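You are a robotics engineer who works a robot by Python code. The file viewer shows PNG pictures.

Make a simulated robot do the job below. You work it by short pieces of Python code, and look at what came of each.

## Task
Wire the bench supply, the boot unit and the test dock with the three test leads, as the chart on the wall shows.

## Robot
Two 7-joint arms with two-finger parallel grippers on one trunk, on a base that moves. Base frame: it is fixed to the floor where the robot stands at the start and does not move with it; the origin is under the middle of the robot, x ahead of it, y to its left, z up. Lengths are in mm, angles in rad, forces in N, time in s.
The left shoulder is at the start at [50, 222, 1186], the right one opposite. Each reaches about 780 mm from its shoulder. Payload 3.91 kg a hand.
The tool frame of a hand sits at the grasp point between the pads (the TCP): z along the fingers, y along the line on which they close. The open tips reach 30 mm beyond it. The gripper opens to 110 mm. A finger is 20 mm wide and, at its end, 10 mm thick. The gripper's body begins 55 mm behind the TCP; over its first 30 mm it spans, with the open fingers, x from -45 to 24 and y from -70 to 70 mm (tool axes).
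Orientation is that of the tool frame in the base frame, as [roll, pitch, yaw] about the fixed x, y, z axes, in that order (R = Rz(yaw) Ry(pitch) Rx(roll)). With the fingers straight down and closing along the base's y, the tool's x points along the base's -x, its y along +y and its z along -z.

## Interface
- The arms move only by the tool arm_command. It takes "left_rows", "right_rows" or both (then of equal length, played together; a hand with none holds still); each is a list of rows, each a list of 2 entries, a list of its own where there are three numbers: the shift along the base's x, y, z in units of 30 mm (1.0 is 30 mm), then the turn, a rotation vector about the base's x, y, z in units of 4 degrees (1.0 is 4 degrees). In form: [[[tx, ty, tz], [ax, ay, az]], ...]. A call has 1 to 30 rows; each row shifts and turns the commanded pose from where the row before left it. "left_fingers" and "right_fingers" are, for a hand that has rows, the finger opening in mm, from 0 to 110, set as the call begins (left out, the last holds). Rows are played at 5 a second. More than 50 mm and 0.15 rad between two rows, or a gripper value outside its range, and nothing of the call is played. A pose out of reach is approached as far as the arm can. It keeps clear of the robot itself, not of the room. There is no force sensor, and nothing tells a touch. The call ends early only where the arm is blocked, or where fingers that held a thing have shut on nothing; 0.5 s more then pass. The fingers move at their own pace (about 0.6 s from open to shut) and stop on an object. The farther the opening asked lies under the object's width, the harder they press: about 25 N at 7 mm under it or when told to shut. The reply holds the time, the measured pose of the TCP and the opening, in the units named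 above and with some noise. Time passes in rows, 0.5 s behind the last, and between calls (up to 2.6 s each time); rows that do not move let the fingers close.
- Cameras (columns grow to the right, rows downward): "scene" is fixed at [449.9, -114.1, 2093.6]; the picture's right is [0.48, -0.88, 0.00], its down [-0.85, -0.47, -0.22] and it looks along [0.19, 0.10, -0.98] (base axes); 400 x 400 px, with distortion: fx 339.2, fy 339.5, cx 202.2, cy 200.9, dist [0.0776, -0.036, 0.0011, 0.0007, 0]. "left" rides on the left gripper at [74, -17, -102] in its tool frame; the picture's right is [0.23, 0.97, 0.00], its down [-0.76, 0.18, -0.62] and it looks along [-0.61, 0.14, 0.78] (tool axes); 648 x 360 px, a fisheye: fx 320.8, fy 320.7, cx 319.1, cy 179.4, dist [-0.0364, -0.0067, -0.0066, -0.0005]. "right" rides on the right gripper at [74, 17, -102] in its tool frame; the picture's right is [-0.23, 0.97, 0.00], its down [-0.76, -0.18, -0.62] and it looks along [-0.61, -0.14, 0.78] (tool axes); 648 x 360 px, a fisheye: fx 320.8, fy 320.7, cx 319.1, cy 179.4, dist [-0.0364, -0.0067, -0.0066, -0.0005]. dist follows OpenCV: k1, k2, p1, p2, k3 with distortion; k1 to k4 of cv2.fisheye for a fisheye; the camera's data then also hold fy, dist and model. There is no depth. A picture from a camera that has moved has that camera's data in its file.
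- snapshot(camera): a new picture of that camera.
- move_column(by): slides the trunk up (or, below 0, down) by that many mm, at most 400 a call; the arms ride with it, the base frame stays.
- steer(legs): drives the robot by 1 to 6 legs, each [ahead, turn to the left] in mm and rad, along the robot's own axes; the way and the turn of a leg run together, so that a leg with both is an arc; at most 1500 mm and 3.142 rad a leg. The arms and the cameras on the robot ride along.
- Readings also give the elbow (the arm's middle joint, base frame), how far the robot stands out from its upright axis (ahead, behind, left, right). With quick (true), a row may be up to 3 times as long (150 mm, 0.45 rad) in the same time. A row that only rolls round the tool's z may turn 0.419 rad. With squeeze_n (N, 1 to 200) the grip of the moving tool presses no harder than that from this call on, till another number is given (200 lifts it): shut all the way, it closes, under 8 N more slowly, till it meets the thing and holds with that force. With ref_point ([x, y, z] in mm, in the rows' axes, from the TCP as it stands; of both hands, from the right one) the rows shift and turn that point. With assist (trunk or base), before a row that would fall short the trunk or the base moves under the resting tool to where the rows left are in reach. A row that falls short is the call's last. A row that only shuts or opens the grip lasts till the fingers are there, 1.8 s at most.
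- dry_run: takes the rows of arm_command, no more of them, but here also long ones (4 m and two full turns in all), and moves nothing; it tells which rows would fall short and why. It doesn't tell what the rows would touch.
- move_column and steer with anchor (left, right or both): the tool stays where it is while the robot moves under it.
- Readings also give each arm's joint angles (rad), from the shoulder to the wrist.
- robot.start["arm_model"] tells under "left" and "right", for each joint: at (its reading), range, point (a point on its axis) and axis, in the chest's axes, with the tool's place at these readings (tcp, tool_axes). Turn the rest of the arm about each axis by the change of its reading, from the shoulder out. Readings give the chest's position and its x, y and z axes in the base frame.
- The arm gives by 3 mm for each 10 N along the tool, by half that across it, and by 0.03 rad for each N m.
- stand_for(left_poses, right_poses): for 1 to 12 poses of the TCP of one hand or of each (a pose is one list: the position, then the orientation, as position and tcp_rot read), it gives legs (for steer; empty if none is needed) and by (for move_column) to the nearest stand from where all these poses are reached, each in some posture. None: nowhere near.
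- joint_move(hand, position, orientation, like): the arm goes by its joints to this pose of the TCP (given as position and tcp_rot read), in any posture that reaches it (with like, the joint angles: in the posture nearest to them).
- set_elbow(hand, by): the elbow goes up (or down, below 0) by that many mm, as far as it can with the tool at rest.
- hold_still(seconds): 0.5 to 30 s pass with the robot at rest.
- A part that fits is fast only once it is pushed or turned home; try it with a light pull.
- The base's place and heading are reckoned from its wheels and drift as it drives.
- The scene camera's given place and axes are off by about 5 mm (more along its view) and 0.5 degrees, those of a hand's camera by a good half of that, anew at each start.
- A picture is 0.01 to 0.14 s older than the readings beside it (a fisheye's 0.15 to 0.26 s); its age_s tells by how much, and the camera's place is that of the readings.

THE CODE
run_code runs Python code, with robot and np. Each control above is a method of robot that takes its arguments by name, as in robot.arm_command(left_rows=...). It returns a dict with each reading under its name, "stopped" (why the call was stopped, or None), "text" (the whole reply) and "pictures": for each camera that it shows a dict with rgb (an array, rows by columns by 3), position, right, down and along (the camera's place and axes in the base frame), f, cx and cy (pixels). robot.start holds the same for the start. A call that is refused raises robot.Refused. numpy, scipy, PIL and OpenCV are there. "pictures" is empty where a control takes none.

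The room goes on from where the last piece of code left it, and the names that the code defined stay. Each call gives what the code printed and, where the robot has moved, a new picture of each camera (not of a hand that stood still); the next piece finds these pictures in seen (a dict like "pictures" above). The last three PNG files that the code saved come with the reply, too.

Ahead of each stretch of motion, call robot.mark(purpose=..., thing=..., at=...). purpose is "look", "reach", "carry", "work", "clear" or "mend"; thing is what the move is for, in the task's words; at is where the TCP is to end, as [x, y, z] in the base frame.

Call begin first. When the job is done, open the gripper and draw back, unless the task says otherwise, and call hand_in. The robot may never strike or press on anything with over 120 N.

Request:
begin()

```text
The code runs in /workdir/runs/start0.
time: 0.0
left_position: [304.9, 153.4, 1135.4]
left_tcp_rot: [-3.14, 0.002, 3.141]
left_gripper_width: 109.8
left_joint angles: [1.929, 0.838, -1.412, 2.21, -1.119, 1.756, -1.705]
left_elbow: [249.9, 432.7, 1261.8]
right_position: [388.9, -108.4, 1119.7]
right_tcp_rot: [-3.141, -0.001, 3.141]
right_gripper_width: 110.0
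right_joint angles: [1.682, 0.581, -1.283, 1.876, -1.368, 1.873, -1.801]
right_elbow: [306.1, -370.2, 1219.7]
trunk travel left (down, up): [-428.0, 55.0]
robot x, y, heading: [-1.5, -1.0, -0.001]
stands out: [434.0, 293.0, 493.0, 434.0]
chest position: [0.8, 0.0, 1186.2]
chest axes: [[1.0, 0.0, 0.0], [0.0, 1.0, 0.0], [0.0, 0.0, 1.0]]
at 0 s; pictures: scene, right, left
```

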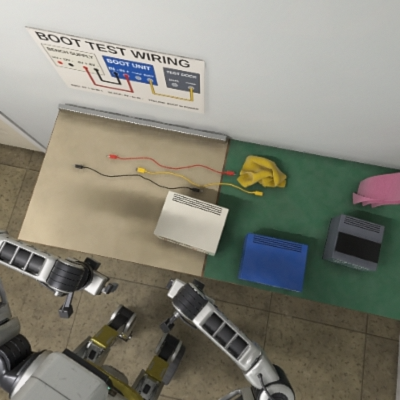

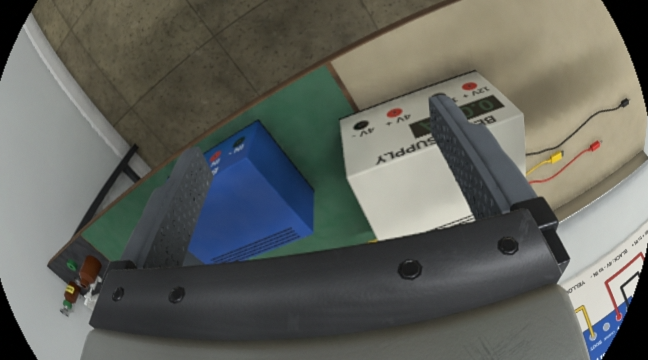

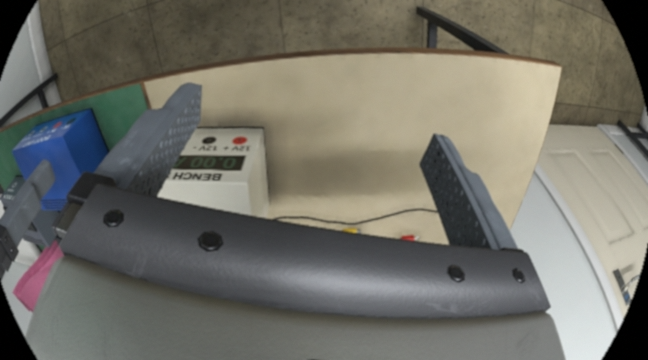

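```python
import cv2, json, os
from PIL import Image
print(os.getcwd(), os.listdir('.'))
S=robot.start
print(S.keys())
for k,v in S.items():
    if k not in('pictures',): print(k, v)
for c,p in S['pictures'].items():
    print(c,{k:(v if k!='rgb' else v.shape) for k,v in p.items()})
def save(img,name,box=None,s=3):
    if box: img=img[box[1]:box[3],box[0]:box[2]]
    Image.fromarray(cv2.resize(img,None,fx=s,fy=s,interpolation=cv2.INTER_CUBIC)).save(name)
save(S['pictures']['scene']['rgb'],'a.png',None,3)
save(S['pictures']['scene']['rgb'],'b.png',(15,15,225,125),7)
save(S['pictures']['right']['rgb'],'c.png',None,2.5)
```

```text
/workdir/runs/start0 ['now.json', '.link', '.new', '.mark', '.shown', 'printed.txt', 'pics']
dict_keys(['stopped', 'text', 'time', 'left_position', 'left_tcp_rot', 'left_gripper_width', 'left_joint angles', 'left_elbow', 'right_position', 'right_tcp_rot', 'right_gripper_width', 'right_joint angles', 'right_elbow', 'trunk travel left (down, up)', 'robot x, y, heading', 'stands out', 'chest position', 'chest axes', 'pictures', 'arm_model'])
stopped None
text time: 0.0
left_position: [304.9, 153.4, 1135.4]
left_tcp_rot: [-3.14, 0.002, 3.141]
left_gripper_width: 109.8
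left_joint angles: [1.929, 0.838, -1.412, 2.21, -1.119, 1.756, -1.705]
left_elbow: [249.9, 432.7, 1261.8]
right_position: [388.9, -108.4, 1119.7]
right_tcp_rot: [-3.141, -0.001, 3.141]
right_gripper_width: 110.0
right_joint angles: [1.682, 0.581, -1.283, 1.876, -1.368, 1.873, -1.801]
right_elbow: [306.1, -370.2, 1219.7]
trunk travel left (down, up): [-428.0, 55.0]
robot x, y, heading: [-1.5, -1.0, -0.001]
stands out: [434.0, 293.0, 493.0, 434.0]
chest position: [0.8, 0.0, 1186.2]
chest axes: [[1.0, 0.0, 0.0], [0.0, 1.0, 0.0], [0.0, 0.0, 1.0]]
time 0.0
left_position [304.9, 153.4, 1135.4]
left_tcp_rot [-3.14, 0.002, 3.141]
left_gripper_width 109.8
left_joint angles [1.929, 0.838, -1.412, 2.21, -1.119, 1.756, -1.705]
left_elbow [249.9, 432.7, 1261.8]
right_position [388.9, -108.4, 1119.7]
right_tcp_rot [-3.141, -0.001, 3.141]
right_gripper_width 110.0
right_joint angles [1.682, 0.581, -1.283, 1.876, -1.368, 1.873, -1.801]
right_elbow [306.1, -370.2, 1219.7]
trunk travel left (down, up) [-428.0, 55.0]
robot x, y, heading [-1.5, -1.0, -0.001]
stands out [434.0, 293.0, 493.0, 434.0]
chest position [0.8, 0.0, 1186.2]
chest axes [[1.0, 0.0, 0.0], [0.0, 1.0, 0.0], [0.0, 0.0, 1.0]]
arm_model {'left': {'at': [1.92876, 0.83723, -1.41232, 2.20941, -1.11858, 1.75563, -1.70519], 'range': [[-1.15192, 2.96706], [-0.40143, 2.56563], [-2.56563, 2.56563], [0.03491, 2.51327], [-2.86234, 2.86234], [-2.00713, 2.00713], [-3.00197, 3.00197]], 'point': [[50.0, 157.8, 0.0], [50.0, 222.2, 0.0], [106.0, 288.6, 20.9], [249.2, 430.1, 77.9], [279.1, 344.4, 103.6], [305.3, 153.7, 139.9], [305.3, 153.6, 84.9]], 'axis': [[0.0, -1.0, 0.0], [-0.3504, 0.0, 0.9366], [-0.6271, -0.7428, -0.2346], [0.4558, -0.1056, -0.8838], [-0.1334, 0.9736, -0.1852], [0.9907, 0.1358, 0.0003], [-0.0005, 0.0014, 1.0]], 'slides':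 [False, False, False, False, False, False, False], 'tcp': [305.4, 153.5, -50.1], 'tool_axes': [[-1.0, -0.0019, -0.0005], [-0.0019, 1.0, -0.0014], [0.0005, -0.0014, -1.0]]}, 'right': {'at': [1.68302, 0.58102, -1.28369, 1.87571, -1.36834, 1.87187, -1.80153], 'range': [[-1.15192, 2.96706], [-0.40143, 2.56563], [-2.56563, 2.56563], [0.03491, 2.51327], [-2.86234, 2.86234], [-2.00713, 2.00713], [-3.00197, 3.00197]], 'point': [[50.0, -157.8, 0.0], [50.0, -222.2, 0.0], [124.2, -271.2, 8.4], [307.0, -369.6, 34.7], [346.0, -289.6, 65.8], [389.0, -107.5, 123.9], [389.0, -107.5, 68.9]], 'axis': [[0.0, -1.0, 0.0], [0.112, 0.0, -0.9937], [0.8306, -0.5489, 0.0936], [-0.2619, -0.2367, 0.9356], [0.2193, 0.9295, 0.2966], [-0.9733, 0.2295, 0.0006], [-0.0006, 0.0001, -1.0]], 'slides': [False, False, False, False, False, False, False], 'tcp': [388.9, -107.5, -66.1], 'tool_axes': [[-1.0, 0.0007, 0.0006], [0.0007, 1.0, 0.0001], [-0.0006, 0.0001, -1.0]]}}
scene {'position': array([ 449.9, -114.1, 2093.6]), 'right': array([ 0.4828, -0.8757,  0.    ]), 'down': array([-0.8549, -0.4714, -0.2166]), 'along': array([ 0.1896,  0.1046, -0.9763]), 'f': 339.2, 'cx': 202.2, 'cy': 200.9, 'fy': 339.5, 'dist': array([ 0.0776, -0.036 ,  0.0011,  0.0007,  0.    ]), 'model': 'radial', 'age_s': 0.087, 'rgb': (400, 400, 3)}
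right {'position': array([ 316.1,  -91.1, 1223.3]), 'right': array([ 2.276e-01,  9.738e-01, -6.000e-04]), 'down': array([ 0.7616, -0.1777,  0.6232]), 'along': array([ 0.6067, -0.1422, -0.7821]), 'f': 320.8, 'cx': 319.1, 'cy': 179.4, 'fy': 320.7, 'dist': array([-0.0364, -0.0067, -0.0066, -0.0005]), 'model': 'fisheye', 'age_s': 0.229, 'rgb': (360, 648, 3)}
left {'position': array([ 232.4,  137.2, 1236.7]), 'right': array([-2.300e-01,  9.732e-01, -5.000e-04]), 'down': array([0.7606, 0.18  , 0.6238]), 'along': array([ 0.6071,  0.1431, -0.7816]), 'f': 320.8, 'cx': 319.1, 'cy': 179.4, 'fy': 320.7, 'dist': array([-0.0364, -0.0067, -0.0066, -0.0005]), 'model': 'fisheye', 'age_s': 0.178, 'rgb': (360, 648, 3)}
at 0 s; pictures: a.png, b.png, c.png
```

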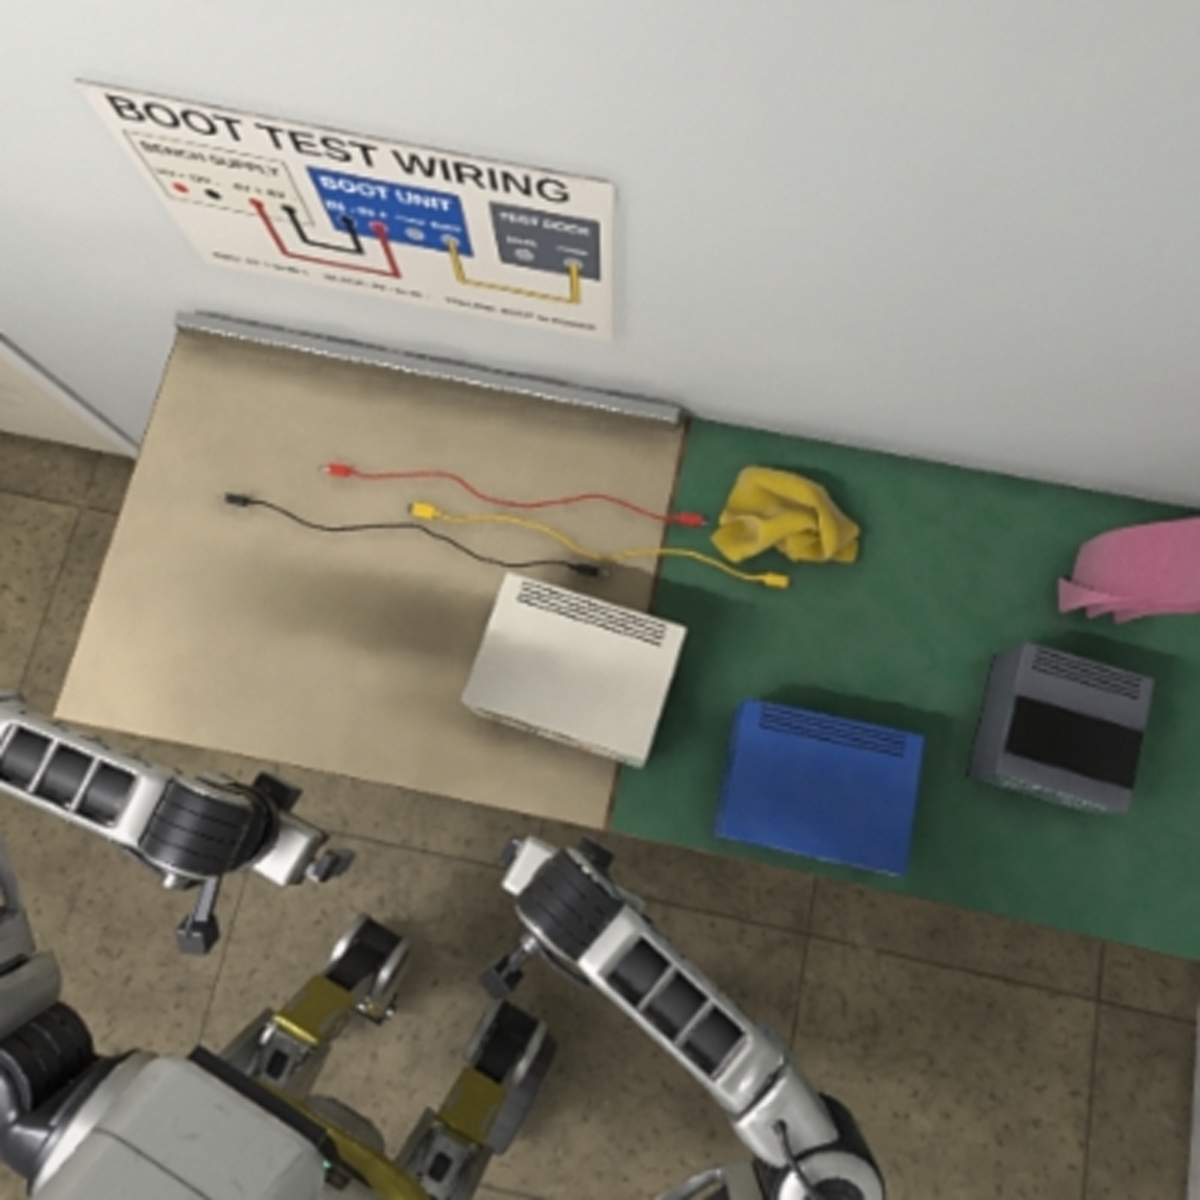

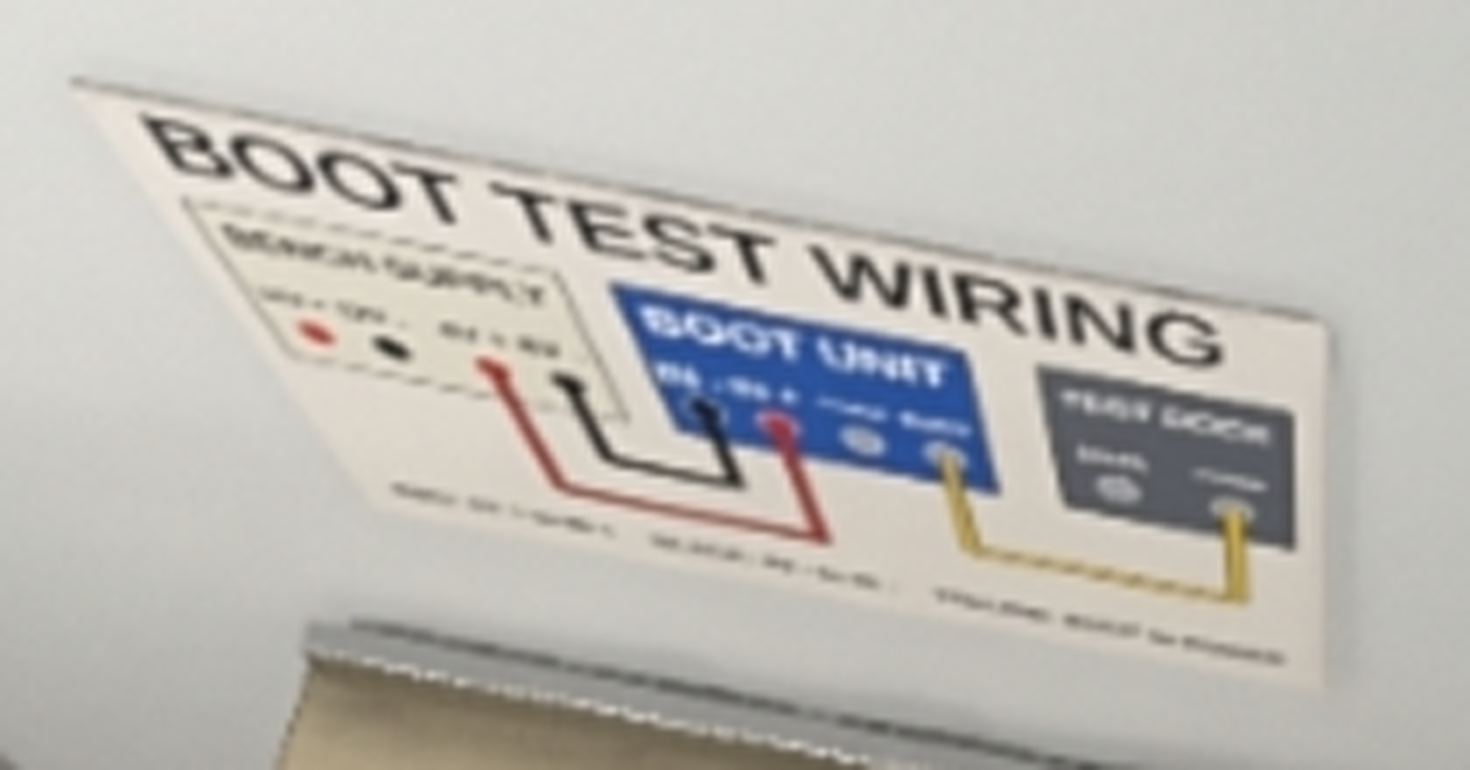

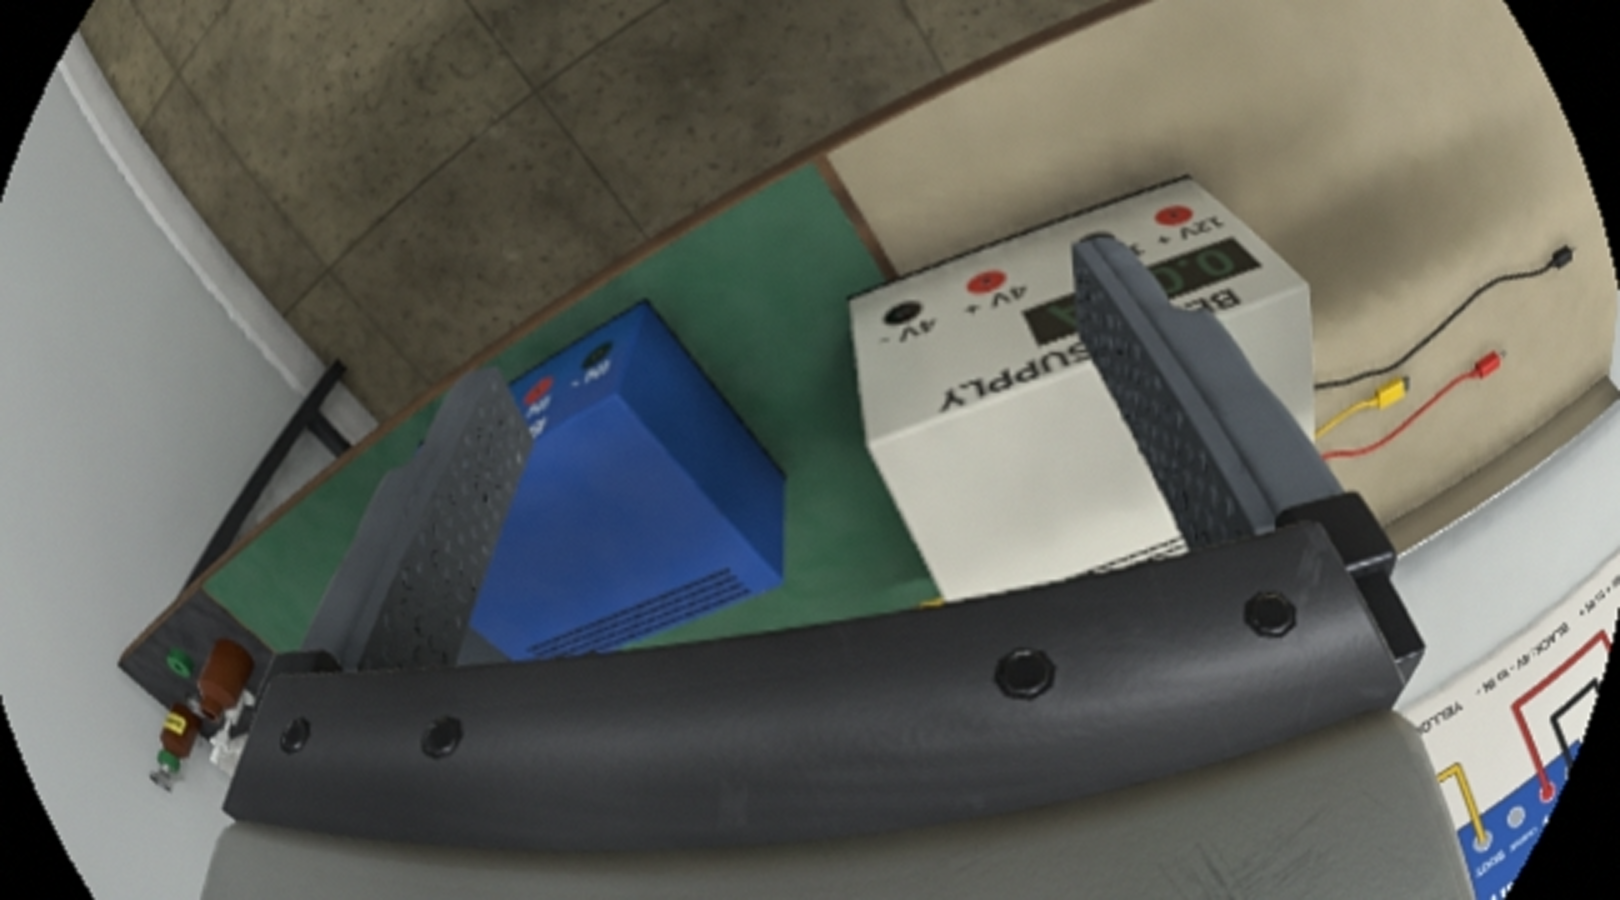

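```python
from scipy.spatial.transform import Rotation as Rot
from scipy.optimize import least_squares
np.set_printoptions(precision=3,suppress=True,linewidth=160)
def KK(p): return np.array([[p['f'],0,p['cx']],[0,p['fy'],p['cy']],[0,0,1.]])
def RC(p): return np.array([p['right'],p['down'],p['along']]).T
def ray(p,uv):
    uv=np.array(uv,float).reshape(-1,1,2)
    if p['model']=='fisheye':
        x=(uv[:,0,0]-p['cx'])/p['f']; y=(uv[:,0,1]-p['cy'])/p['fy']; r=np.hypot(x,y); k=p['dist']; t=r.copy()
        for _ in range(20):
            t=t-(t*(1+k[0]*t**2+k[1]*t**4+k[2]*t**6+k[3]*t**8)-r)/(1+3*k[0]*t**2+5*k[1]*t**4+7*k[2]*t**6+9*k[3]*t**8)
        s=np.sin(t)/np.maximum(r,1e-12); d=np.c_[x*s,y*s,np.cos(t)]
    else:
        n=cv2.undistortPoints(uv,KK(p),np.array(p['dist']))[:,0]; d=np.c_[n,np.ones(len(n))]
    d=d@RC(p).T; d/=np.linalg.norm(d,axis=1)[:,None]
    return d.squeeze()
def proj(p,X):
    X=np.array(X,float); sh=X.shape; X=X.reshape(-1,3)
    c=(X-p['position'])@RC(p); k=p['dist']
    if p['model']=='fisheye':
        r=np.hypot(c[:,0],c[:,1]); t=np.arctan2(r,c[:,2]); td=t*(1+k[0]*t**2+k[1]*t**4+k[2]*t**6+k[3]*t**8)
        td=np.where(t>1.35,9,td)
        x=c[:,0]/np.maximum(r,1e-9)*td; y=c[:,1]/np.maximum(r,1e-9)*td
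    else:
        a=c[:,0]/c[:,2]; b=c[:,1]/c[:,2]; r2=a*a+b*b; f=1+k[0]*r2+k[1]*r2**2+k[4]*r2**3
        x=a*f+2*k[2]*a*b+k[3]*(r2+2*a*a); y=b*f+k[2]*(r2+2*b*b)+2*k[3]*a*b
    return np.c_[x*p['f']+p['cx'],y*p['fy']+p['cy']].reshape(sh[:-1]+(2,))
def onz(p,uv,z):
    d=np.atleast_2d(ray(p,uv)); o=np.array(p['position']); return (o+d*((z-o[2])/d[:,2])[:,None]).squeeze()
def tri(obs):
    A=np.zeros((3,3));b=np.zeros(3)
    for p,uv in obs:
        d=ray(p,uv); M=np.eye(3)-np.outer(d,d); A+=M; b+=M@p['position']
    X=np.linalg.solve(A,b)
    r=least_squares(lambda X:np.concatenate([proj(p,X)-uv for p,uv in obs]),X)
    return r.x,r.fun
def snap(cam,n=6):
    ps=[]
    for i in range(n):
        r=robot.snapshot(camera=cam); ps.append(r['pictures'][cam])
    p=dict(ps[-1]); p['rgb']=np.clip(np.mean([q['rgb'].astype(float) for q in ps],0)+.5,0,255).astype(np.uint8)
    for k in('position','right','down','along'): p[k]=np.mean([q[k] for q in ps],0)
    p['reply']=r
    return p
def crop(p,name,box,s=6,step=10,pts=None,gam=1.0):
    img=p['rgb'] if isinstance(p,dict) else p
    x0,y0,x1,y1=box
    im=img[y0:y1,x0:x1]
    if gam!=1: im=(255*(im/255.)**gam).astype(np.uint8)
    im=cv2.resize(im,None,fx=s,fy=s,interpolation=cv2.INTER_CUBIC).copy()
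    for x in range((x0+step-1)//step*step,x1,step):
        X=int((x-x0+.5)*s); cv2.line(im,(X,0),(X,8),(0,255,255),1); cv2.putText(im,str(x),(X-12,20),0,.38,(0,255,255),1)
        for y in range((y0+step-1)//step*step,y1,step):
            cv2.circle(im,(X,int((y-y0+.5)*s)),1,(0,255,255),-1)
    for y in range((y0+step-1)//step*step,y1,step):
        Y=int((y-y0+.5)*s); cv2.line(im,(0,Y),(8,Y),(0,255,255),1); cv2.putText(im,str(y),(10,Y+4),0,.38,(0,255,255),1)
    if pts is not None:
        for u,v in np.array(pts).reshape(-1,2):
            cv2.drawMarker(im,(int((u-x0+.5)*s),int((v-y0+.5)*s)),(255,0,255),cv2.MARKER_CROSS,7,1)
    if name: Image.fromarray(im).save(name)
    return im
sc0=snap('scene',10); R0=snap('right'); L0=snap('left')
print(sc0['reply']['text']); print(R0['position'],L0['position'])
crop(sc0,'a.png',(60,135,280,265),7)
crop(R0,'b.png',(320,50,648,260),5)
crop(L0,'c.png',(0,70,330,260),5)
```

```text
taken
[ 316.1  -91.1 1223.3] [ 232.4  137.2 1236.7]
at 0 s; pictures: a.png, b.png, c.png
```

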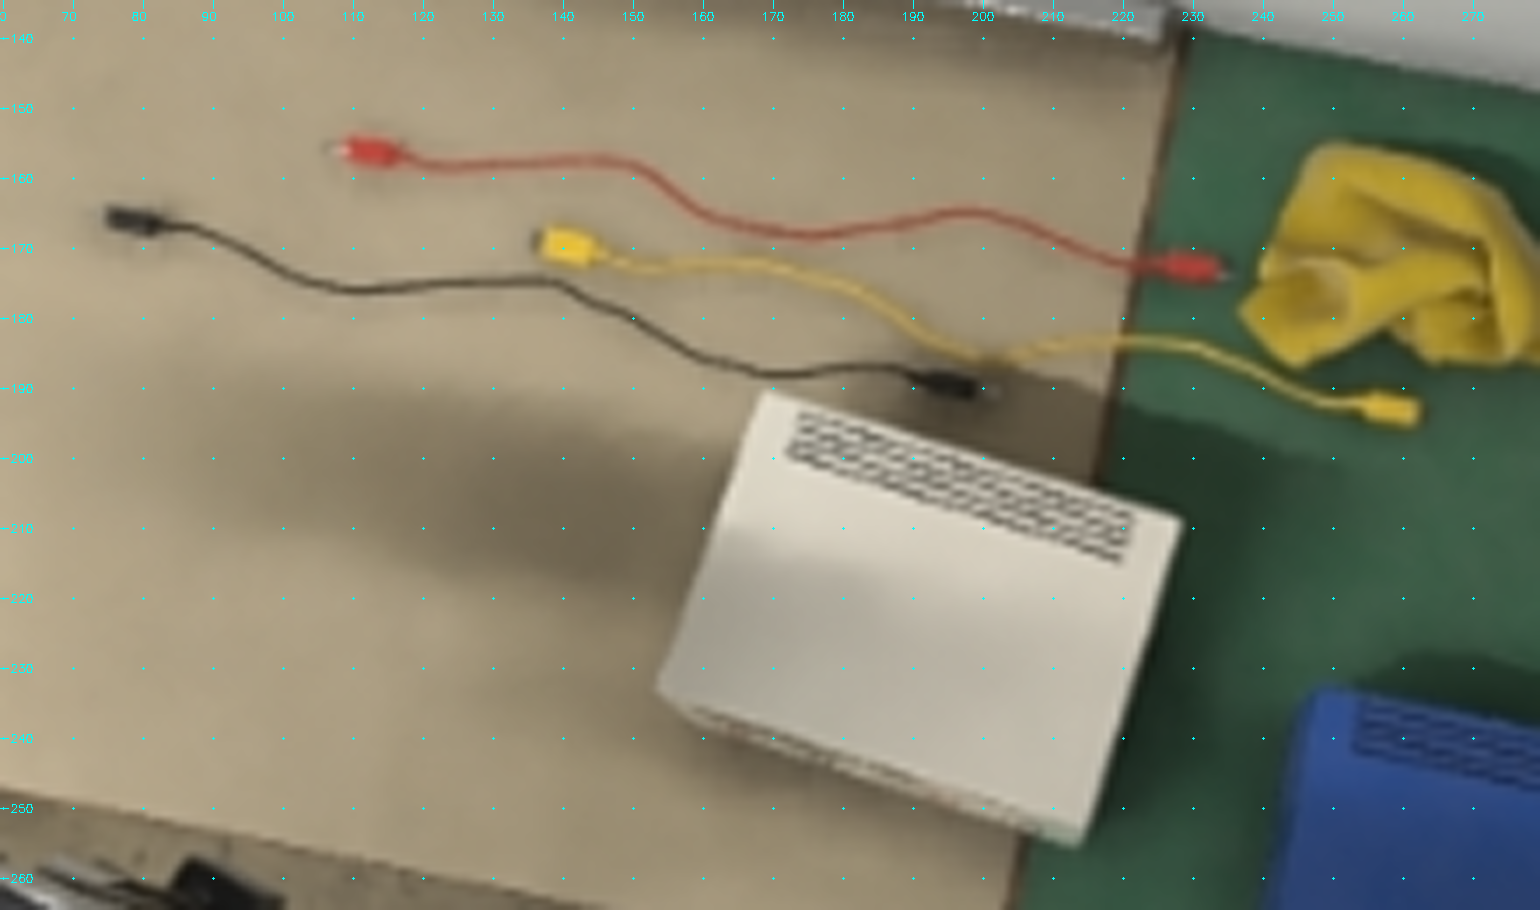

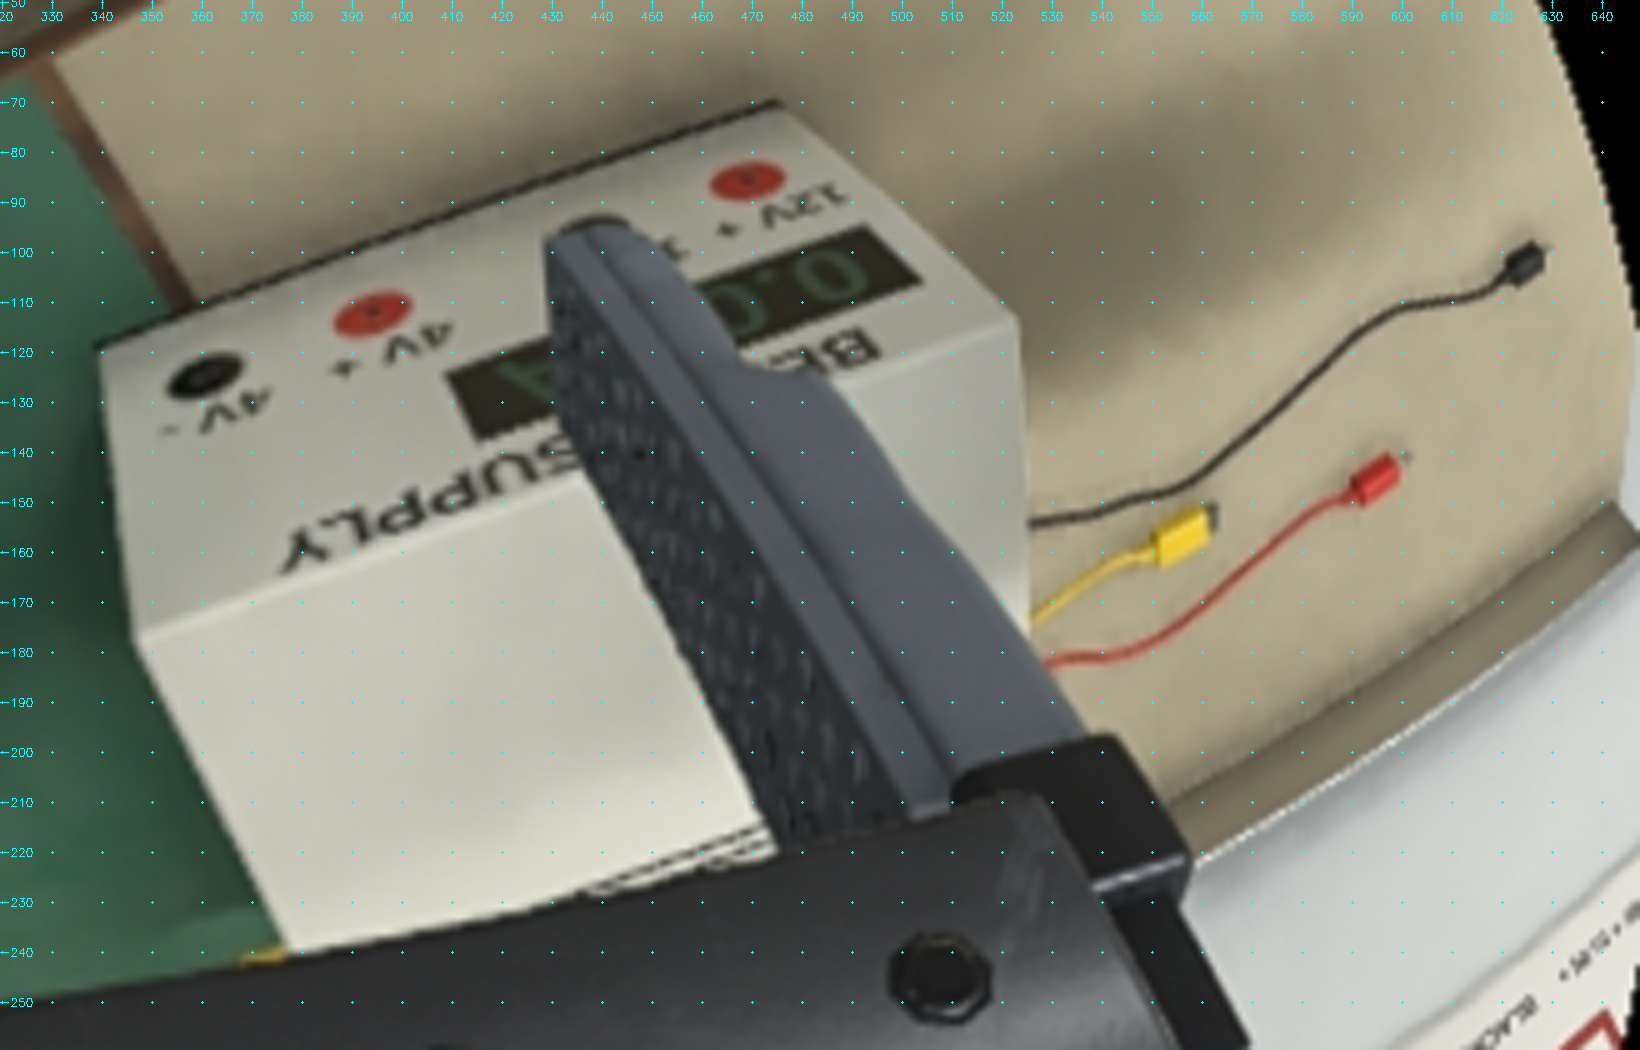

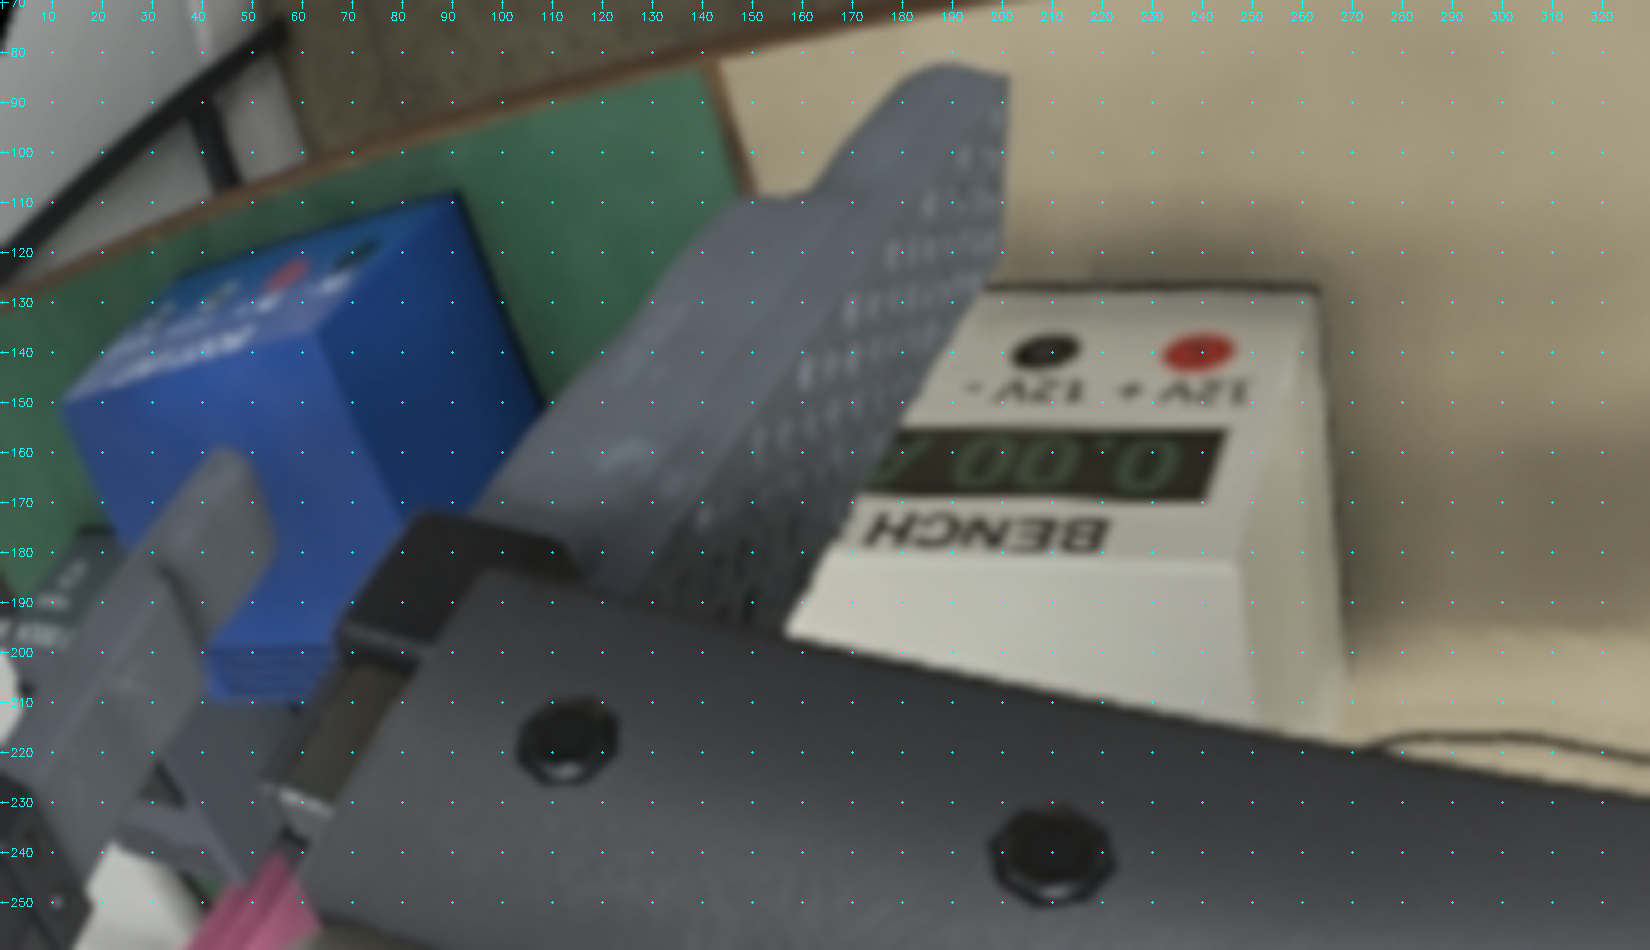

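```python
for n,o in {'12V+':[(R0,(469,85.7)),(L0,(239.5,140))],
 'sup top FL':[(R0,(523,113.5)),(L0,(247,182.5)),(sc0,(153.3,233))],
 'sup top FL hands':[(R0,(523,113.5)),(L0,(247,182.5))],
 'sup bot FL':[(R0,(475.5,70.5)),(L0,(263,128))],
 'sup top FR':[(R0,(346.5,177.5)),(sc0,(215,252.5))],
 'seam':[(R0,(328,62)),(L0,(141.5,82)),(sc0,(202.5,275.5))],
 'blue top FL':[(R0,(246,157.5)),(L0,(63,136)),(sc0,(239.5,277.5))],
 'blue bot FL':[(R0,(258.5,120.5)),(L0,(91,108.5))],
 'blackL':[(R0,(624.5,102)),(sc0,(78.5,166))],
 'redL':[(R0,(594.7,145.5)),(sc0,(112.5,156.2))],
 'yelL':[(R0,(556,157)),(sc0,(140.5,169.8))],
 }.items(): print(n,*tri(o))
crop(sc0,'a.png',(225,190,400,310),8)
crop(R0,'b.png',(535,85,645,185),12)
crop(L0,'c.png',(320,195,450,260),12)
```

```text
12V+ [500.969  77.726 834.773] [-0.546 -1.162  0.14   1.393]
sup top FL [495.205 107.033 935.516] [-1.206 -1.807 -0.129  2.2   -1.336 -0.51 ]
sup top FL hands [495.07  107.378 935.658] [-0.912 -1.883  0.13   2.242]
sup bot FL [496.36  107.502 794.504] [-0.414 -0.89   0.104  1.041]
sup top FR [ 539.416 -112.089  941.012] [-0.187  0.017 -0.458 -0.312]
seam [ 451.059 -111.408  787.739] [-0.885 -0.652  0.655  1.387 -0.769  0.418]
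blue top FL [ 513.689 -232.632  891.812] [ 0.243 -2.429 -0.854  2.39   1.846 -0.439]
blue bot FL [ 516.949 -235.578  787.907] [-0.646 -1.02   0.451  1.443]
blackL [582.974 521.533 806.089] [-0.879  0.726 -1.292  0.763]
redL [682.973 427.182 807.918] [-0.718  0.485 -1.231  0.426]
yelL [689.25  300.8   809.039] [-0.524  0.32  -1.047  0.196]
at 0 s; pictures: a.png, b.png, c.png
```

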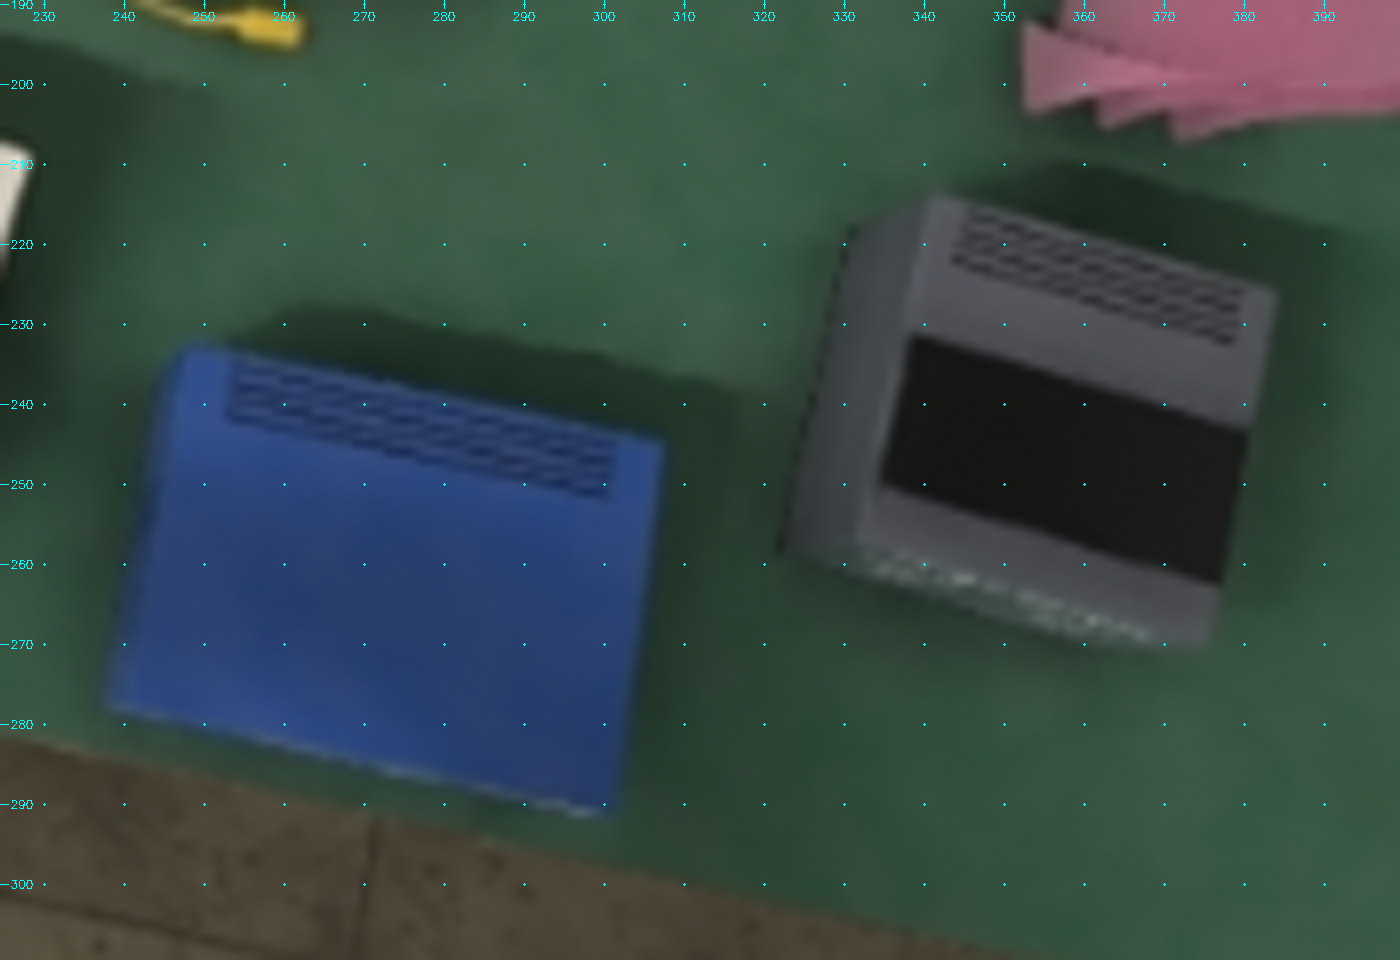

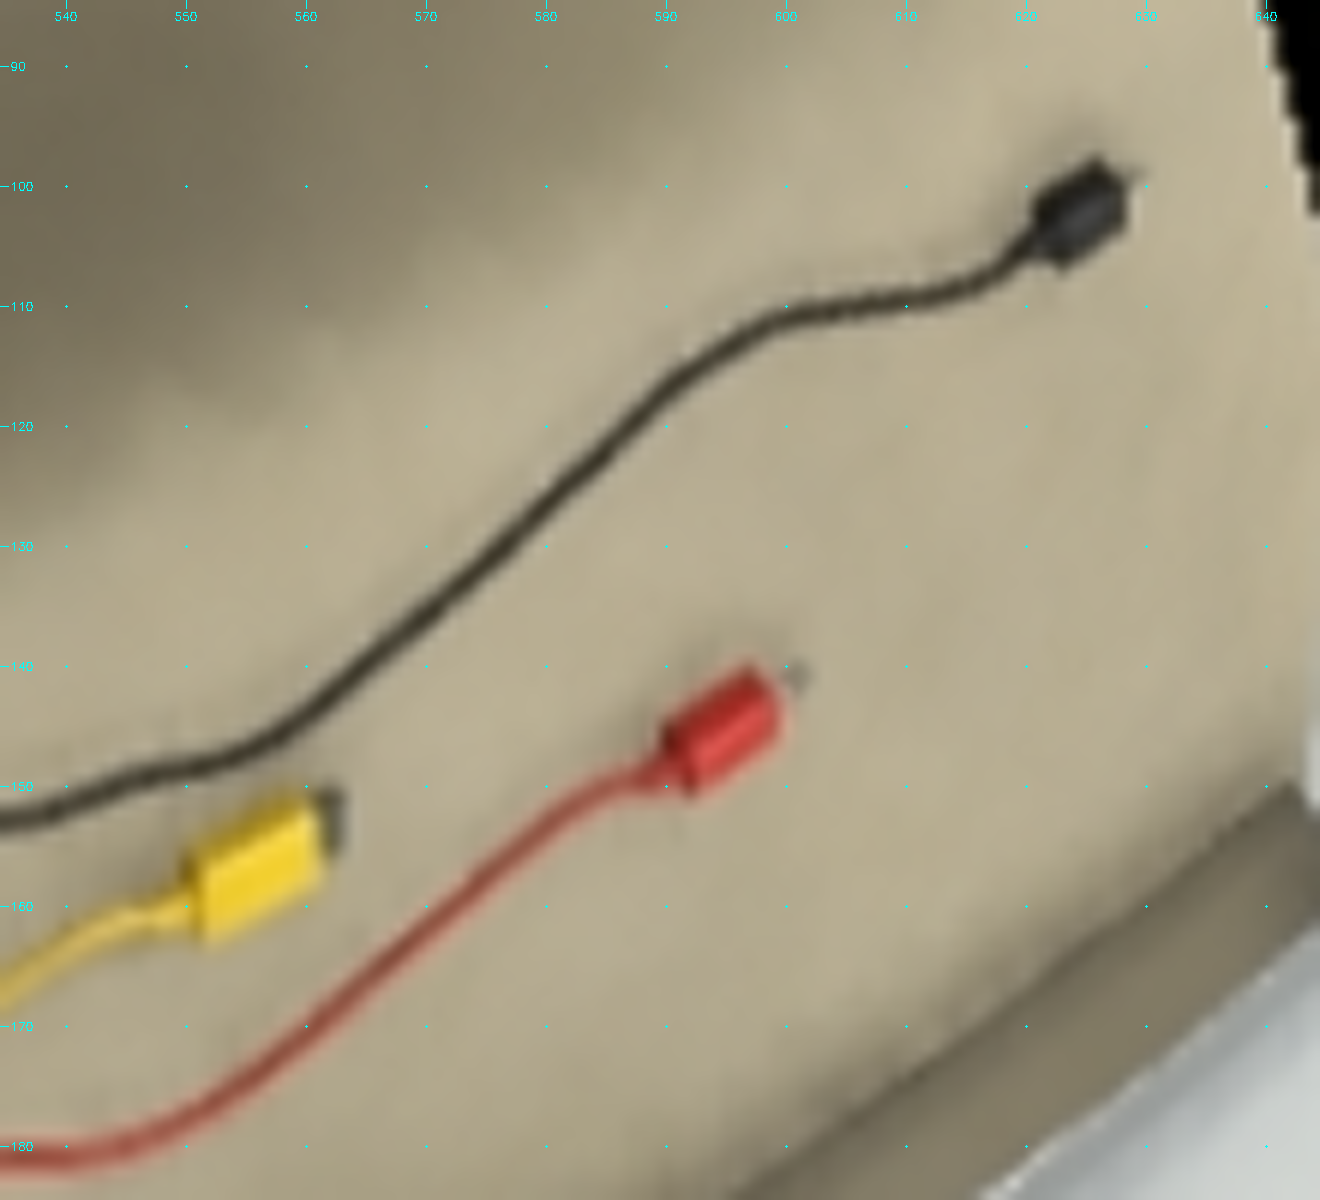

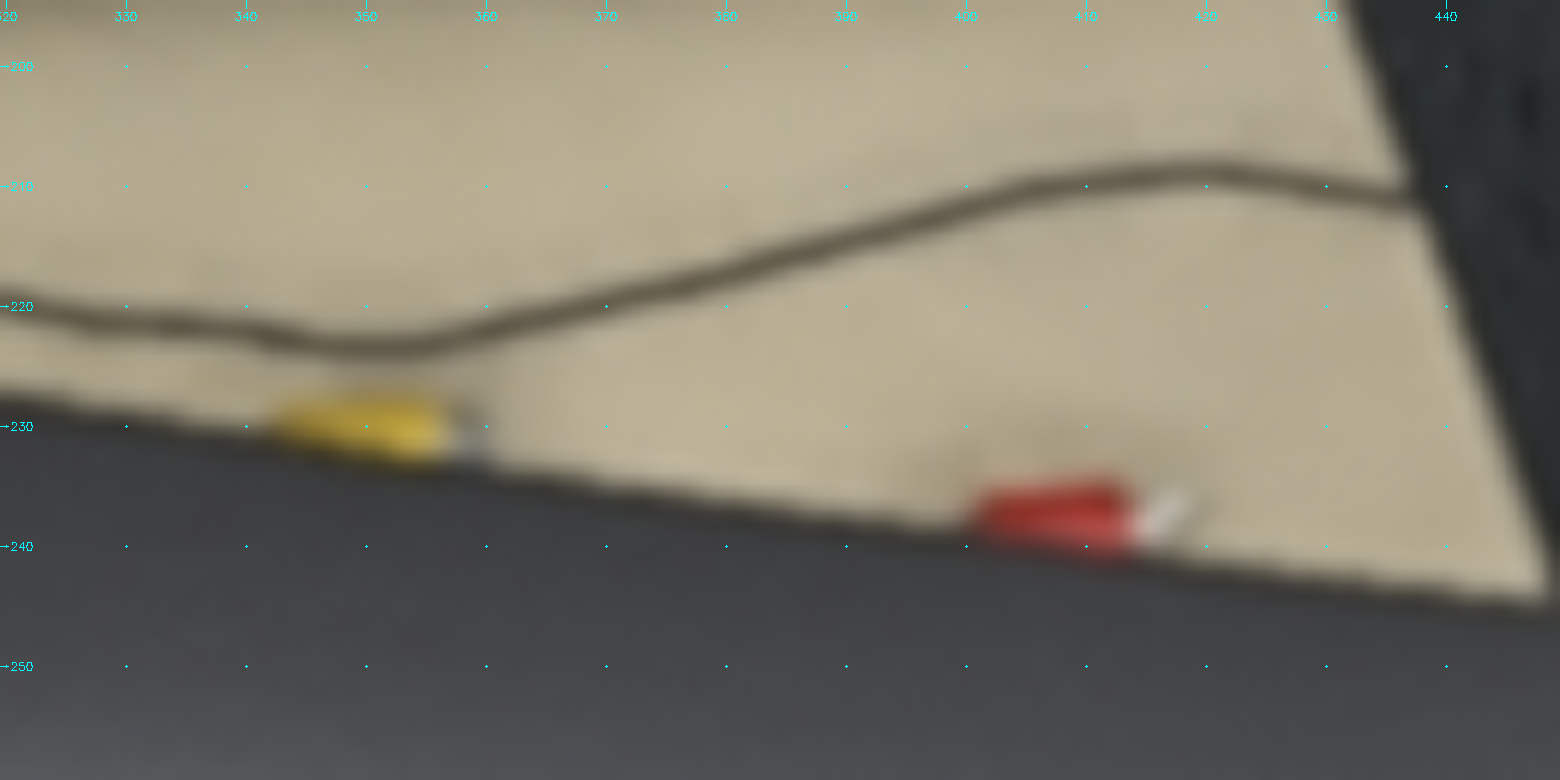

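```python
def rect(p,O,U,V,ur,vr,s,interp=cv2.INTER_CUBIC):
    u=np.arange(ur[0],ur[1],1/s); v=np.arange(vr[0],vr[1],1/s)
    X=np.array(O,float)+u[None,:,None]*np.array(U,float)+v[:,None,None]*np.array(V,float)
    m=proj(p,X).astype(np.float32)
    return cv2.remap(p['rgb'],m[...,0],m[...,1],interp)
def top(p,z,xr,yr,s,step=100,name=None,gam=1):
    im=rect(p,[0,0,z],[0,-1,0],[-1,0,0],(-yr[1],-yr[0]),(-xr[1],-xr[0]),s).copy()
    if gam!=1: im=(255*(im/255.)**gam).astype(np.uint8)
    for x in range(int(np.ceil(xr[0]/step)*step),int(xr[1]),step):
        r=int((xr[1]-x)*s); cv2.putText(im,str(x),(0,r+4),0,.4,(0,255,255),1)
        for y in range(int(np.ceil(yr[0]/step)*step),int(yr[1]),step):
            c=int((yr[1]-y)*s); cv2.drawMarker(im,(c,r),(0,255,255),cv2.MARKER_CROSS,5,1); cv2.putText(im,str(y),(c-14,12),0,.4,(0,255,255),1)
    if name: Image.fromarray(im).save(name)
    return im
top(sc0,795,(0,1150),(-900,700),1.0,name='a.png')
for n,uv,z in [('edge1',(19,239.5),790),('edge2',(399,319),790),('back1',(229,138),790),('back2',(399,168),790),
 ('supBL',(168.5,190),938),('supBR',(228.7,208.7),938),('supFL',(153.3,233),938),('supFR',(215,252.5),938),
 ('blBL',(248,232.3),892),('blBR',(307.5,244.5),892),('blFL',(239,277.8),892),('blFR',(301,291.5),892),
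 ('dkBL',(341,213.3),892),('dkBR',(384.3,226),892),('dkFL',(331.5,257),892),('dkFR',(375.5,270.2),892),('dkFLbot',(322,258.5),792),('dkBLbot',(331,218),792),
 ('blackL',(78.5,166),798),('blackR',(195.3,189.4),798),('redL',(112.5,156.2),798),('redR',(230,172.8),798),('yelL',(140.5,169.8),798),('yelR',(258.3,193),798)]:
    print(n,onz(sc0,uv,z))
a=onz(sc0,(229,138),790);b=onz(sc0,(399,168),790);U=(b-a)/np.linalg.norm(b-a);print(U)
Image.fromarray(rect(sc0,a,U,[0,0,-1],(-700,0),(-550,-50),2)).save('b.png')
Image.fromarray(rect(R0,a,U,[0,0,-1],(-700,0),(-550,-50),2)).save('c.png')
```

```text
edge1 [239.517 558.814 790.   ]
edge2 [ 664.86  -795.365  790.   ]
back1 [986.804  56.801 790.   ]
back2 [1193.072 -587.869  790.   ]
supBL [651.491 132.298 938.   ]
supBR [694.463 -84.168 938.   ]
supFL [495.725 101.687 938.   ]
supFR [ 539.393 -113.904  938.   ]
blBL [ 661.895 -182.626  892.   ]
blBR [ 724.494 -383.116  892.   ]
blFL [ 507.484 -226.676  892.   ]
blFR [ 569.912 -429.906  892.   ]
dkBL [ 882.138 -439.086  892.   ]
dkBR [ 912.554 -586.773  892.   ]
dkFL [ 725.39 -472.43  892.  ]
dkFR [ 756.883 -618.187  892.   ]
dkFLbot [ 726.096 -474.017  792.   ]
dkBLbot [ 882.981 -440.623  792.   ]
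blackL [588.837 522.844 798.   ]
blackR [729.003  70.931 798.   ]
redL [688.571 428.035 798.   ]
redR [855.225 -16.909 798.   ]
yelL [693.907 301.162 798.   ]
yelR [ 835.58  -152.681  798.   ]
[ 0.305 -0.952  0.   ]
at 0 s; pictures: a.png, b.png, c.png
```

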